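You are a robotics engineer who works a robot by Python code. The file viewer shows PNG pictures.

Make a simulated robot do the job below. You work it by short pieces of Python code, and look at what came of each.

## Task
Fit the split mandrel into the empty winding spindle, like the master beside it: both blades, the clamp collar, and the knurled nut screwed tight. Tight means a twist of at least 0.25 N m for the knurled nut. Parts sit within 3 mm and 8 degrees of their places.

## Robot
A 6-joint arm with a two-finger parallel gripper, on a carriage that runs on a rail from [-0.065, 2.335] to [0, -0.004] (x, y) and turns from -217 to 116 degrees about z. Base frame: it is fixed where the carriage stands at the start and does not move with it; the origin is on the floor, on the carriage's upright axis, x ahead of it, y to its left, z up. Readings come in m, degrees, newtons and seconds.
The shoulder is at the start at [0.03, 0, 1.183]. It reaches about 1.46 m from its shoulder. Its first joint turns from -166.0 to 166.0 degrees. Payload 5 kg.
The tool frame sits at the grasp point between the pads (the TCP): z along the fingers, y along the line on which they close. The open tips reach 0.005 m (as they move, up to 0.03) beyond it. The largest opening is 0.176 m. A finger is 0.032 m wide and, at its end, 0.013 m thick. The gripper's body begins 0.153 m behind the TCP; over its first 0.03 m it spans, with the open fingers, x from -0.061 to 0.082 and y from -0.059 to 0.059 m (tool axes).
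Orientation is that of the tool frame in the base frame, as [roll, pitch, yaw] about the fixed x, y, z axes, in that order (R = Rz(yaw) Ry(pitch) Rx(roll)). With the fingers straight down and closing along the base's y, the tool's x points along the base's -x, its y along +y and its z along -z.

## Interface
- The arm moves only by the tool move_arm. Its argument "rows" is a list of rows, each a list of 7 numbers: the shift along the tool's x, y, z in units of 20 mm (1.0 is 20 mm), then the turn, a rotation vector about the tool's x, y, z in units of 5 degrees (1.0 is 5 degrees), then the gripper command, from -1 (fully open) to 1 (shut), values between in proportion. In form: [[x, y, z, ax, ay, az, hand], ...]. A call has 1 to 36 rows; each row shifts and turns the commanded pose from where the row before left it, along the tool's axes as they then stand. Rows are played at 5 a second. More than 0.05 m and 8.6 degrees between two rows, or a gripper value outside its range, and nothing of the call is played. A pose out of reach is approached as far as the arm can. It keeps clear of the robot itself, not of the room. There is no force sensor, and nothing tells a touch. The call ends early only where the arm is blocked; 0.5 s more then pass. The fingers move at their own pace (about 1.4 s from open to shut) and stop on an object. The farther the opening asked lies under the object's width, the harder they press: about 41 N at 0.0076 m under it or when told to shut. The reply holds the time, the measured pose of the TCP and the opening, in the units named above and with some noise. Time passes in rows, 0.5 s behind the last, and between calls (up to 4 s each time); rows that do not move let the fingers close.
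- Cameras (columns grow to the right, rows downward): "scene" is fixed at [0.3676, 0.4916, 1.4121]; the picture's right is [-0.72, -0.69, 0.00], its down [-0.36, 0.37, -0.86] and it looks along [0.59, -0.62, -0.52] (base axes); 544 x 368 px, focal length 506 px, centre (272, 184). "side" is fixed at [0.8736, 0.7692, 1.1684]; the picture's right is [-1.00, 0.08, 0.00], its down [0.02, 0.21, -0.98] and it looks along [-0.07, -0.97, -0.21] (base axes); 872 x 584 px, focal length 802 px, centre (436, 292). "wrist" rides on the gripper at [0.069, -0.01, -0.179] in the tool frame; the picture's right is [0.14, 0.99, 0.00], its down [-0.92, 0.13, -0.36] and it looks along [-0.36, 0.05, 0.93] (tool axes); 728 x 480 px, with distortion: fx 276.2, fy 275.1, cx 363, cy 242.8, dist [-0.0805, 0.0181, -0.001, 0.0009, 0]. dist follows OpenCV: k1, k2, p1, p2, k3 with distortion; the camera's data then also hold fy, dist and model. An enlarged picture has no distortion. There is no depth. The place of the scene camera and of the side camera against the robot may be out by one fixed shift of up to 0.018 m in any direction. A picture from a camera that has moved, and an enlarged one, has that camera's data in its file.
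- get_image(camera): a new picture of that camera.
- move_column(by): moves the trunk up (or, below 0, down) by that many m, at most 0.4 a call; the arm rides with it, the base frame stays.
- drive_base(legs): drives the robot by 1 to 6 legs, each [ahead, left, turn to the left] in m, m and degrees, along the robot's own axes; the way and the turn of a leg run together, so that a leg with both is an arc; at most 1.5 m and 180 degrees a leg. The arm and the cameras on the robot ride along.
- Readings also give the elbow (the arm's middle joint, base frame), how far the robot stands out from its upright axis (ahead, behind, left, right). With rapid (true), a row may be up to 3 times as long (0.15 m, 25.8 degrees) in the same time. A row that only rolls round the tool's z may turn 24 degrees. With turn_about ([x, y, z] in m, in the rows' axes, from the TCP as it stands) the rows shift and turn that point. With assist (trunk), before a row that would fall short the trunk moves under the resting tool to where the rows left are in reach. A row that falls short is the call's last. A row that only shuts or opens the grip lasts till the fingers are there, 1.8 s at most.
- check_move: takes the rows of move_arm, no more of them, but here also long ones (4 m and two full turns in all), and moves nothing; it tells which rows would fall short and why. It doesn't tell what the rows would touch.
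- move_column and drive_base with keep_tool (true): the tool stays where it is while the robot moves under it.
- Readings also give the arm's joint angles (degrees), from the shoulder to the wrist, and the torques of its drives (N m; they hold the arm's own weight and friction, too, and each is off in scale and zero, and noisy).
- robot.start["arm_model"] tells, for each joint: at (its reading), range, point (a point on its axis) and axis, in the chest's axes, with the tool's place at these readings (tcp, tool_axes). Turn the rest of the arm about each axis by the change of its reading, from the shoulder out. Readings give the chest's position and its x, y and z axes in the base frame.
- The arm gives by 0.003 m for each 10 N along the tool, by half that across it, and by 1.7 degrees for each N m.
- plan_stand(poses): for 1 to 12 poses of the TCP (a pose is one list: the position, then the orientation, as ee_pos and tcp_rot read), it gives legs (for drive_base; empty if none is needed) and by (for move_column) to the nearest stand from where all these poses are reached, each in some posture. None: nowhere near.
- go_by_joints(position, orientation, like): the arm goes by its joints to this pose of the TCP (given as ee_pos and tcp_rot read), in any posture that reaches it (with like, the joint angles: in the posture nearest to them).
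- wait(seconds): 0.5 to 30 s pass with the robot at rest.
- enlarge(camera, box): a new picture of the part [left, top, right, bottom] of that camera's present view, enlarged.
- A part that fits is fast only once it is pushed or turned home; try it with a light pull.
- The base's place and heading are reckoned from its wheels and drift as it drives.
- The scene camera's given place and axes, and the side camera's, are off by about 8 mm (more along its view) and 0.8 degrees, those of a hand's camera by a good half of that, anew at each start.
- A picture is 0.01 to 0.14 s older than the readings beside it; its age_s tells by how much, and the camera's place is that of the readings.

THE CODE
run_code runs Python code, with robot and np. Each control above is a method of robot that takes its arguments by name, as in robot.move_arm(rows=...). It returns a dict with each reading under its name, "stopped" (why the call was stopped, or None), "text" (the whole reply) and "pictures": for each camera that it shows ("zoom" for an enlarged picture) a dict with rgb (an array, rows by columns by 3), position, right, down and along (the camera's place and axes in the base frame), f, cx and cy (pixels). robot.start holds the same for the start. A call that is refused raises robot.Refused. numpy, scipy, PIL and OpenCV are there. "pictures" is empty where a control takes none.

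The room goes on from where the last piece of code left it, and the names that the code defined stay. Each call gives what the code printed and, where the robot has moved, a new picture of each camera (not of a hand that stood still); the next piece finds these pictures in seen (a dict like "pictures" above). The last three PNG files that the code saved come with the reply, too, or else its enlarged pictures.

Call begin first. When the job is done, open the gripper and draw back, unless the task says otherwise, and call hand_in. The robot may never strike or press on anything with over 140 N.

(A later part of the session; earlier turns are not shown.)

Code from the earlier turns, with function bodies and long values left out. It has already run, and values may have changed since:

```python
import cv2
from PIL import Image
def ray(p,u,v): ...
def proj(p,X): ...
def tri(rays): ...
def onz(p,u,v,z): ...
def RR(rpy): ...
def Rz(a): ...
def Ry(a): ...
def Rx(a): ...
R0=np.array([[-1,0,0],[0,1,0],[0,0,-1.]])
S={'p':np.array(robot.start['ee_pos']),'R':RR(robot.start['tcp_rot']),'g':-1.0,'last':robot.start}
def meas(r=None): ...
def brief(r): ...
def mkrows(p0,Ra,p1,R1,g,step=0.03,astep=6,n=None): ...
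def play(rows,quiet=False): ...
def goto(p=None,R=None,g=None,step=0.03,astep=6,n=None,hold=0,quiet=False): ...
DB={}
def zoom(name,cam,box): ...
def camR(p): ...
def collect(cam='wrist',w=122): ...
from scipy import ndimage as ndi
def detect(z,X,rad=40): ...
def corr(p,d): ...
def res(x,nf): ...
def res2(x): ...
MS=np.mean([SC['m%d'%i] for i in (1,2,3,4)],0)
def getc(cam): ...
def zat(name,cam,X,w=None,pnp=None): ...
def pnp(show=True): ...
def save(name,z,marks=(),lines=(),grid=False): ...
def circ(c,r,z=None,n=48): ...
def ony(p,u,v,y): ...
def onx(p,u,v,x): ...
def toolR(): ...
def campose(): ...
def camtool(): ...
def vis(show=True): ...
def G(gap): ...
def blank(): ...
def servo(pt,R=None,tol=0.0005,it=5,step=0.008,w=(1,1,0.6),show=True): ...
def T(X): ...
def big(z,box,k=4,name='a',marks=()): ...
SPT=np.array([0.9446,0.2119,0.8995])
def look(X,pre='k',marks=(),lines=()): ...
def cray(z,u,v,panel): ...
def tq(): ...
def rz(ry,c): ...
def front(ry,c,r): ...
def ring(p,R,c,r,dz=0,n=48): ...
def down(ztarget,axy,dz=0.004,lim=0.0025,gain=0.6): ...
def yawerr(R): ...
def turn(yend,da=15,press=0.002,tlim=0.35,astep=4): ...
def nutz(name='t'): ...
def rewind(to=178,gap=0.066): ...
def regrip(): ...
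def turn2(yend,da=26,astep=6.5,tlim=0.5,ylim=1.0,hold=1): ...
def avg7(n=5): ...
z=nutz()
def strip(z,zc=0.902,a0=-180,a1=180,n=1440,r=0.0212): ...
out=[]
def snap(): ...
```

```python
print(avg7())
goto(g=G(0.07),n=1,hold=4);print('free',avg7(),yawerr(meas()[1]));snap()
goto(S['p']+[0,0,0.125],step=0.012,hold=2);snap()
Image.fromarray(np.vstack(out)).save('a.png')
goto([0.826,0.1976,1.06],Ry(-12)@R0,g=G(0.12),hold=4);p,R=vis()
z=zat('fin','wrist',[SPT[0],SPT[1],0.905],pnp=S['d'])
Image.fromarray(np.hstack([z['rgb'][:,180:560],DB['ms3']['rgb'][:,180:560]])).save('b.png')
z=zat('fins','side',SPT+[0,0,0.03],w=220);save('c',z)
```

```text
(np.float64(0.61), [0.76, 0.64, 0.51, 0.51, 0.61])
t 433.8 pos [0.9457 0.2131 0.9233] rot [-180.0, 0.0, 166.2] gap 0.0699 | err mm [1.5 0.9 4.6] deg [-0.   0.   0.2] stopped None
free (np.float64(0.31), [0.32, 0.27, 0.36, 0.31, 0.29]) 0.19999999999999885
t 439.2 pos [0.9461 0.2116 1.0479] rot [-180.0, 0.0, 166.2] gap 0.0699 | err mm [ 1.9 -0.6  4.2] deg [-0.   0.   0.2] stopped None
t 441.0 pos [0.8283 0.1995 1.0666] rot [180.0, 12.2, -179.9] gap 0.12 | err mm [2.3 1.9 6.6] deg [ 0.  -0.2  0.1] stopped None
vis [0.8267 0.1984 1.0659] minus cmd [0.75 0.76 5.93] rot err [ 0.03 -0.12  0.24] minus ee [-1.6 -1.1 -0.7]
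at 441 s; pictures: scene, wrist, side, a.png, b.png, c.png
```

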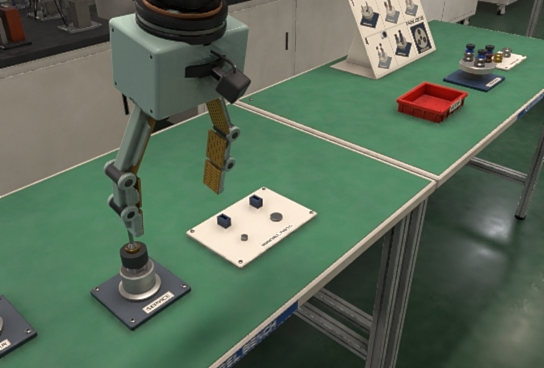

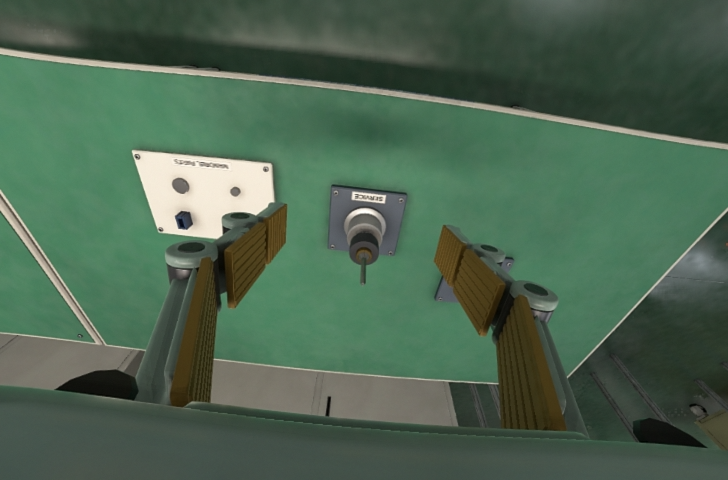

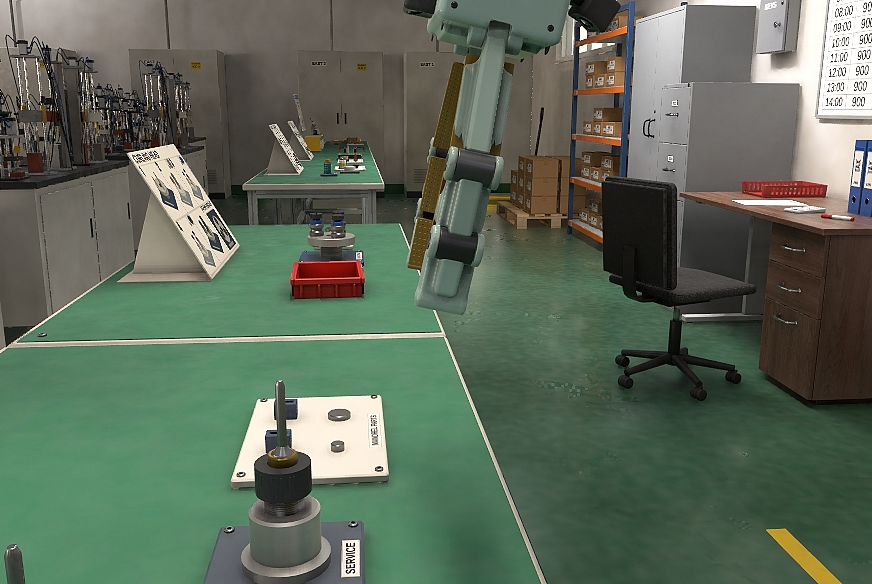

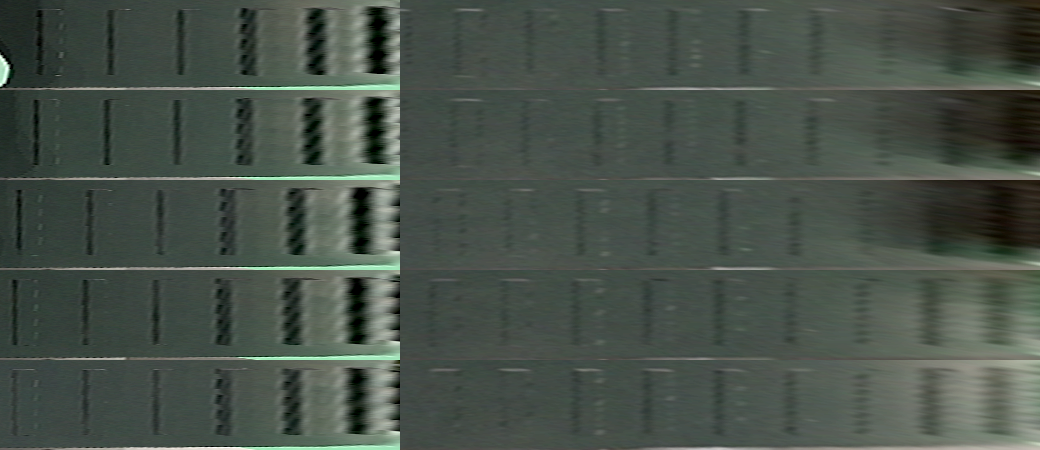

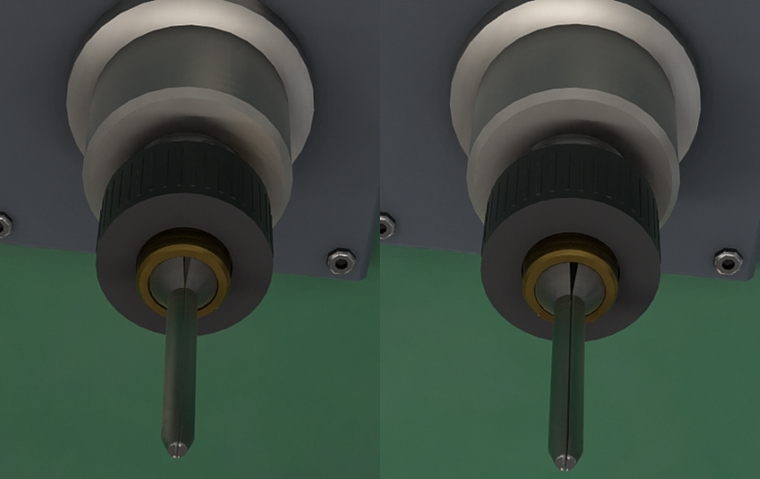

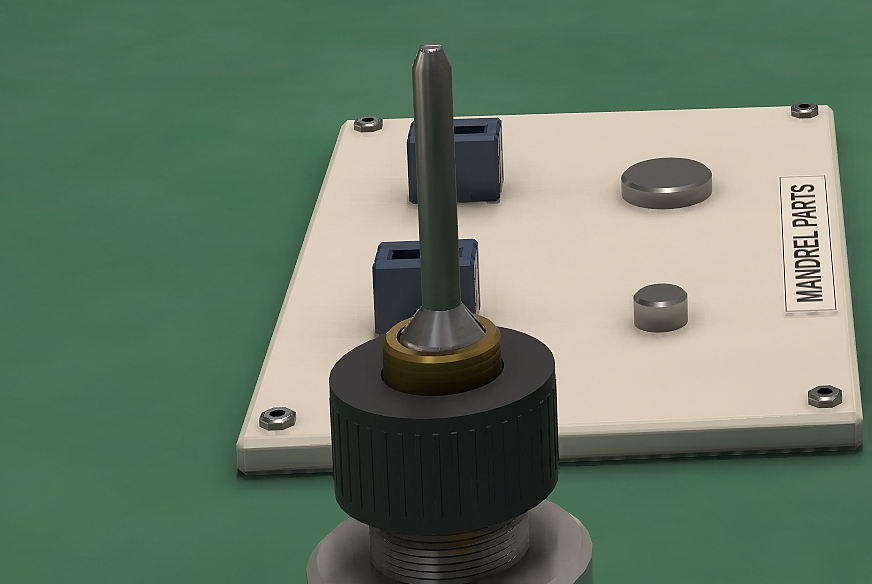

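```python
goto([0.9442,0.2122,1.045],Rz(-14)@R0,g=G(0.066),hold=3);S['yaw']=-14.0
servo([0.9446,0.2122,1.02],it=1,show=False)
servo([0.9445,0.2122,0.9232],step=0.008,tol=0.0004,it=4);vis()
def kn():
    b=zat('t3','scene',np.array([0.9446,0.2119,0.905]));s=strip(b,a0=160,a1=205,n=360).astype(float).mean(2)[15:70].mean(0)
    s=s-ndi.gaussian_filter1d(s,8);x=np.linspace(160,205,360);w=np.hanning(360)
    ph=sum(1*np.array([(s*w*np.exp(-2j*np.pi*x/9*k)).sum() for k in (2,)]))
    return s
def shift(s0,s1):
    c=[(s0[30:-30]*np.roll(s1,k)[30:-30]).sum() for k in range(-28,29)];return (np.argmax(c)-28)/8
k0=kn();print('free',avg7(4)[0],yawerr(meas()[1]))
play([[0,0,0,0,0,0,G(g)] for g in (0.055,0.046,0.041,0.033)]+[[0,0,0,0,0,0,G(0.033)]]*2,quiet=True)
print('gripped',S['last']['finger_gap'],avg7(4)[0],round(yawerr(meas()[1]),2),'nut turned',shift(k0,kn()))
for i in range(6):
    S['yaw']-=0.6
    goto(R=Rz(S['yaw'])@R0,hold=2,quiet=True);t0=tq()[-1];a=avg7(3)
    print('yaw %.1f'%S['yaw'],'tq',t0,a,'lag',round(yawerr(meas()[1]),2),'gap',S['last']['finger_gap'],'nut turned',shift(k0,kn()),tq())
    if a[0]>0.8: break
save('a',nutz())
```

```text
t 442.7 pos [0.9452 0.2112 1.0497] rot [179.9, -0.2, 166.2] gap 0.0653 | err mm [ 1.  -1.   4.7] deg [0.15 0.17 0.2 ] stopped None
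 servo 0 err [-0.38  1.22 -0.87]
 servo 1 err [-0.48 -0.13  0.13]
 servo 2 err [0.3  0.57 0.12]
 servo 3 err [0.31 0.53 0.14]
vis [0.9448 0.2127 0.9233] minus cmd [1.56 1.35 5.39] rot err [0.09 0.02 0.2 ] minus ee [ 0.2 -0.1  0.6]
free 0.31 0.19991263199829162
gripped 0.0408 0.32 0.3 nut turned 0.0
yaw -14.6 tq 0.71 (np.float64(0.52), [0.64, 0.49, 0.43]) lag 0.6 gap 0.0408 nut turned 0.25 [-4.95, -78.98, 5.41, -22.24, 1.16, 1.79, 0.43]
yaw -15.2 tq 0.77 (np.float64(0.64), [0.73, 0.68, 0.5]) lag 0.4 gap 0.0408 nut turned 0.875 [-1.32, -79.72, 5.64, -22.13, 0.38, -0.33, 0.5]
yaw -15.8 tq 0.73 (np.float64(0.63), [0.65, 0.67, 0.58]) lag 0.8 gap 0.0408 nut turned 1.25 [1.07, -79.35, 5.12, -19.58, -0.26, 1.25, 0.58]
yaw -16.4 tq 0.92 (np.float64(0.63), [0.68, 0.72, 0.5]) lag 0.9 gap 0.0408 nut turned 1.875 [0.84, -78.96, 5.93, -19.68, -0.3, 1.25, 0.5]
yaw -17.0 tq 0.93 (np.float64(0.56), [0.68, 0.57, 0.44]) lag 0.7 gap 0.0408 nut turned 2.5 [0.74, -78.72, 5.85, -21.15, -0.19, 2.5, 0.44]
yaw -17.6 tq 0.71 (np.float64(0.64), [0.74, 0.69, 0.49]) lag 0.7 gap 0.0408 nut turned 3.125 [0.62, -78.62, 5.29, -20.8, -0.25, 2.45, 0.49]
at 469 s; pictures: scene, wrist, side, a.png
```

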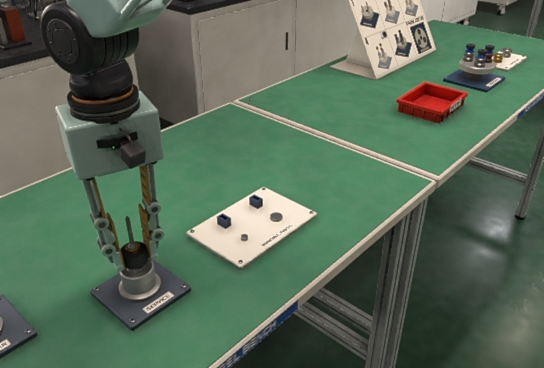

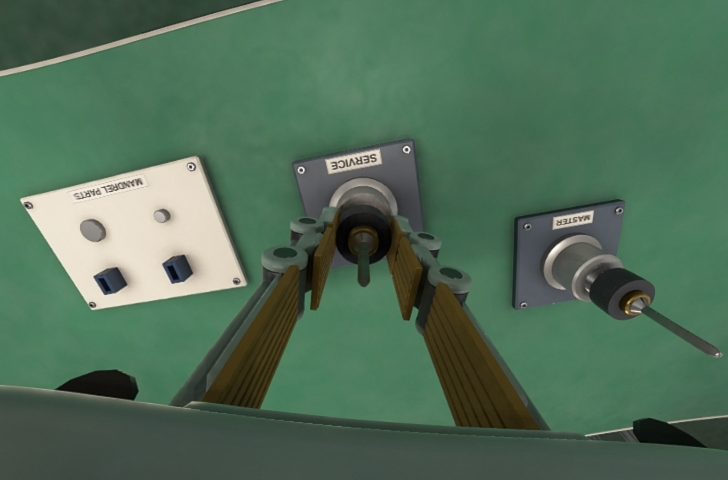

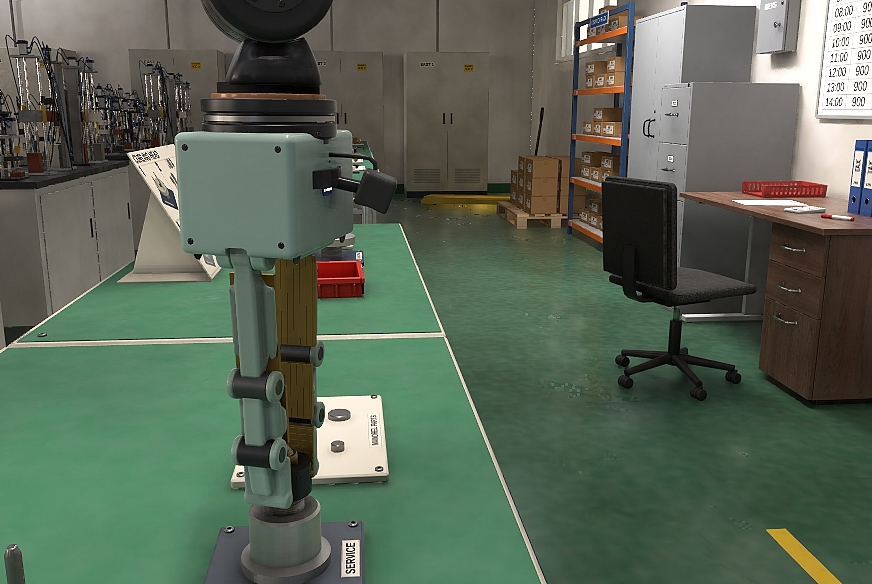

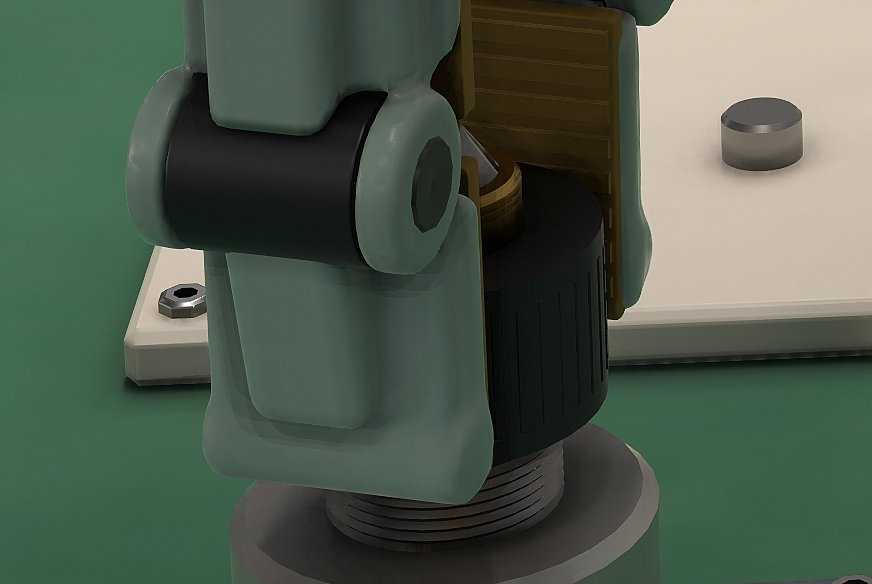

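```python
k1=kn()
goto(g=G(0.07),n=1,hold=4)
goto(S['p']+[0,0,0.125],step=0.012,hold=2)
goto([0.80,0.15,1.13],R0,g=-1.0,hold=4);S['last']=robot.wait(seconds=3);p,R=vis()
print('nut moved since release',shift(k1,kn()))
Lz=[circ(SPT,0.021,0.9139),circ(SPT,0.00825,0.9215),circ(SPT,0.002,0.9782)]
z=zat('fins','side',SPT+[0,0,0.035],w=220);save('a',z,lines=Lz)
z=zat('finc','scene',SPT+[0,0,0.02],w=140);save('b',z)
z=zat('finw','wrist',(SPT+MS)/2+[0,0,0.04],w=240,pnp=S['d']);save('c',z)
print(S['last']['finger_gap'])
```

```text
t 470.8 pos [0.9433 0.2114 0.9234] rot [179.8, -0.1, 162.8] gap 0.0701 | err mm [0.  0.  5.4] deg [0.22 0.04 0.4 ] stopped None
t 473.5 pos [0.9437 0.211  1.0479] rot [179.8, -0.1, 162.8] gap 0.0701 | err mm [ 0.4 -0.4  4.9] deg [0.22 0.04 0.4 ] stopped None
t 475.6 pos [0.8015 0.1476 1.1364] rot [-179.9, 0.0, -179.9] gap 0.1759 | err mm [ 1.5 -2.4  6.4] deg [-0.1 -0.   0.1] stopped None
vis [0.8015 0.1487 1.136 ] minus cmd [ 1.54 -1.28  6.03] rot err [-0.09 -0.03  0.13] minus ee [ 0.   1.1 -0.3]
nut moved since release 0.125
0.1759
at 479 s; pictures: scene, wrist, side, a.png, b.png, c.png
```

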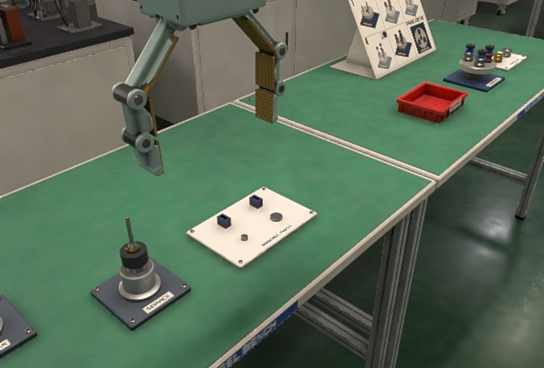

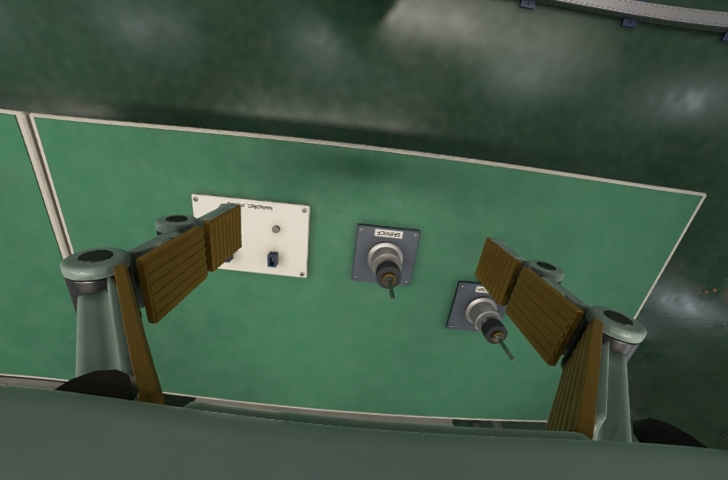

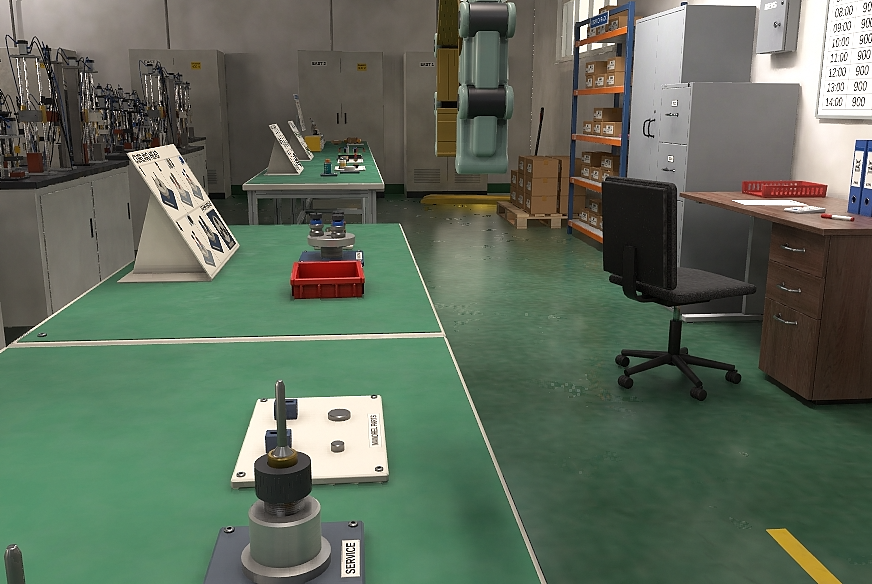

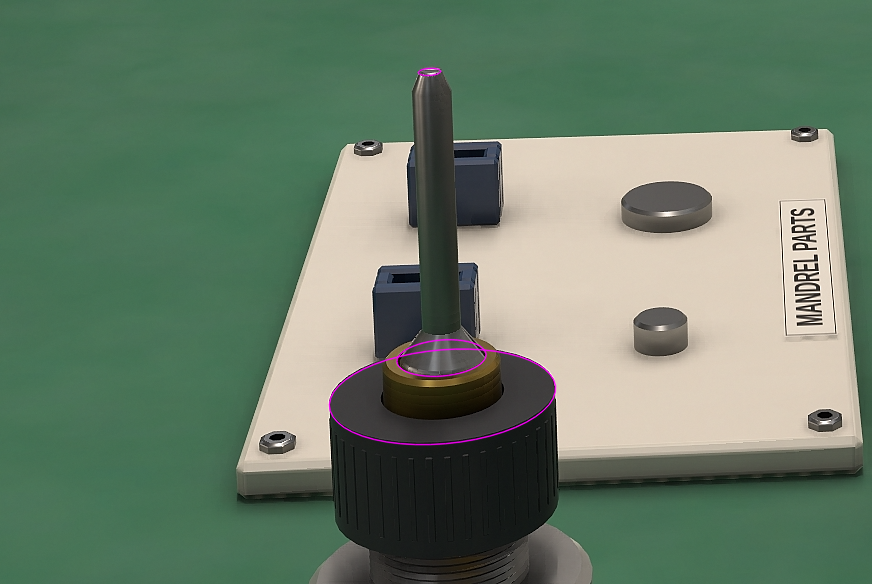

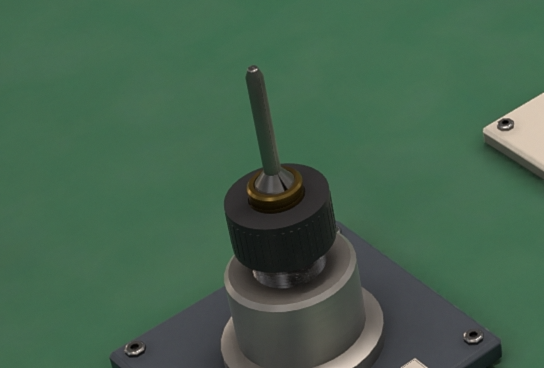

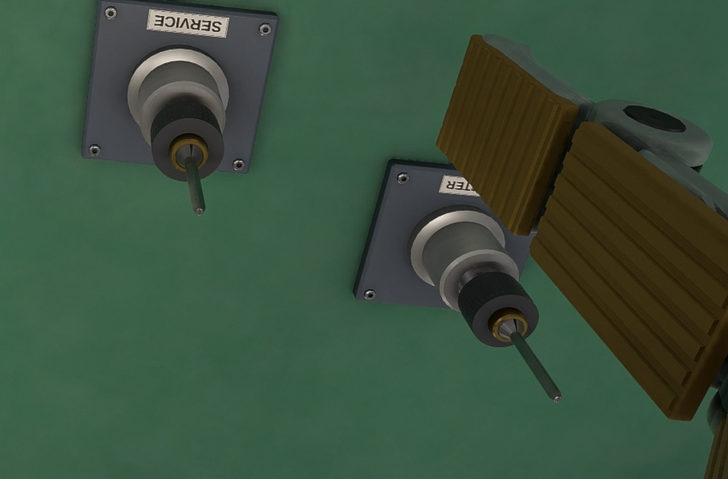

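Request:
hand_in()

```text
Handed in.
```

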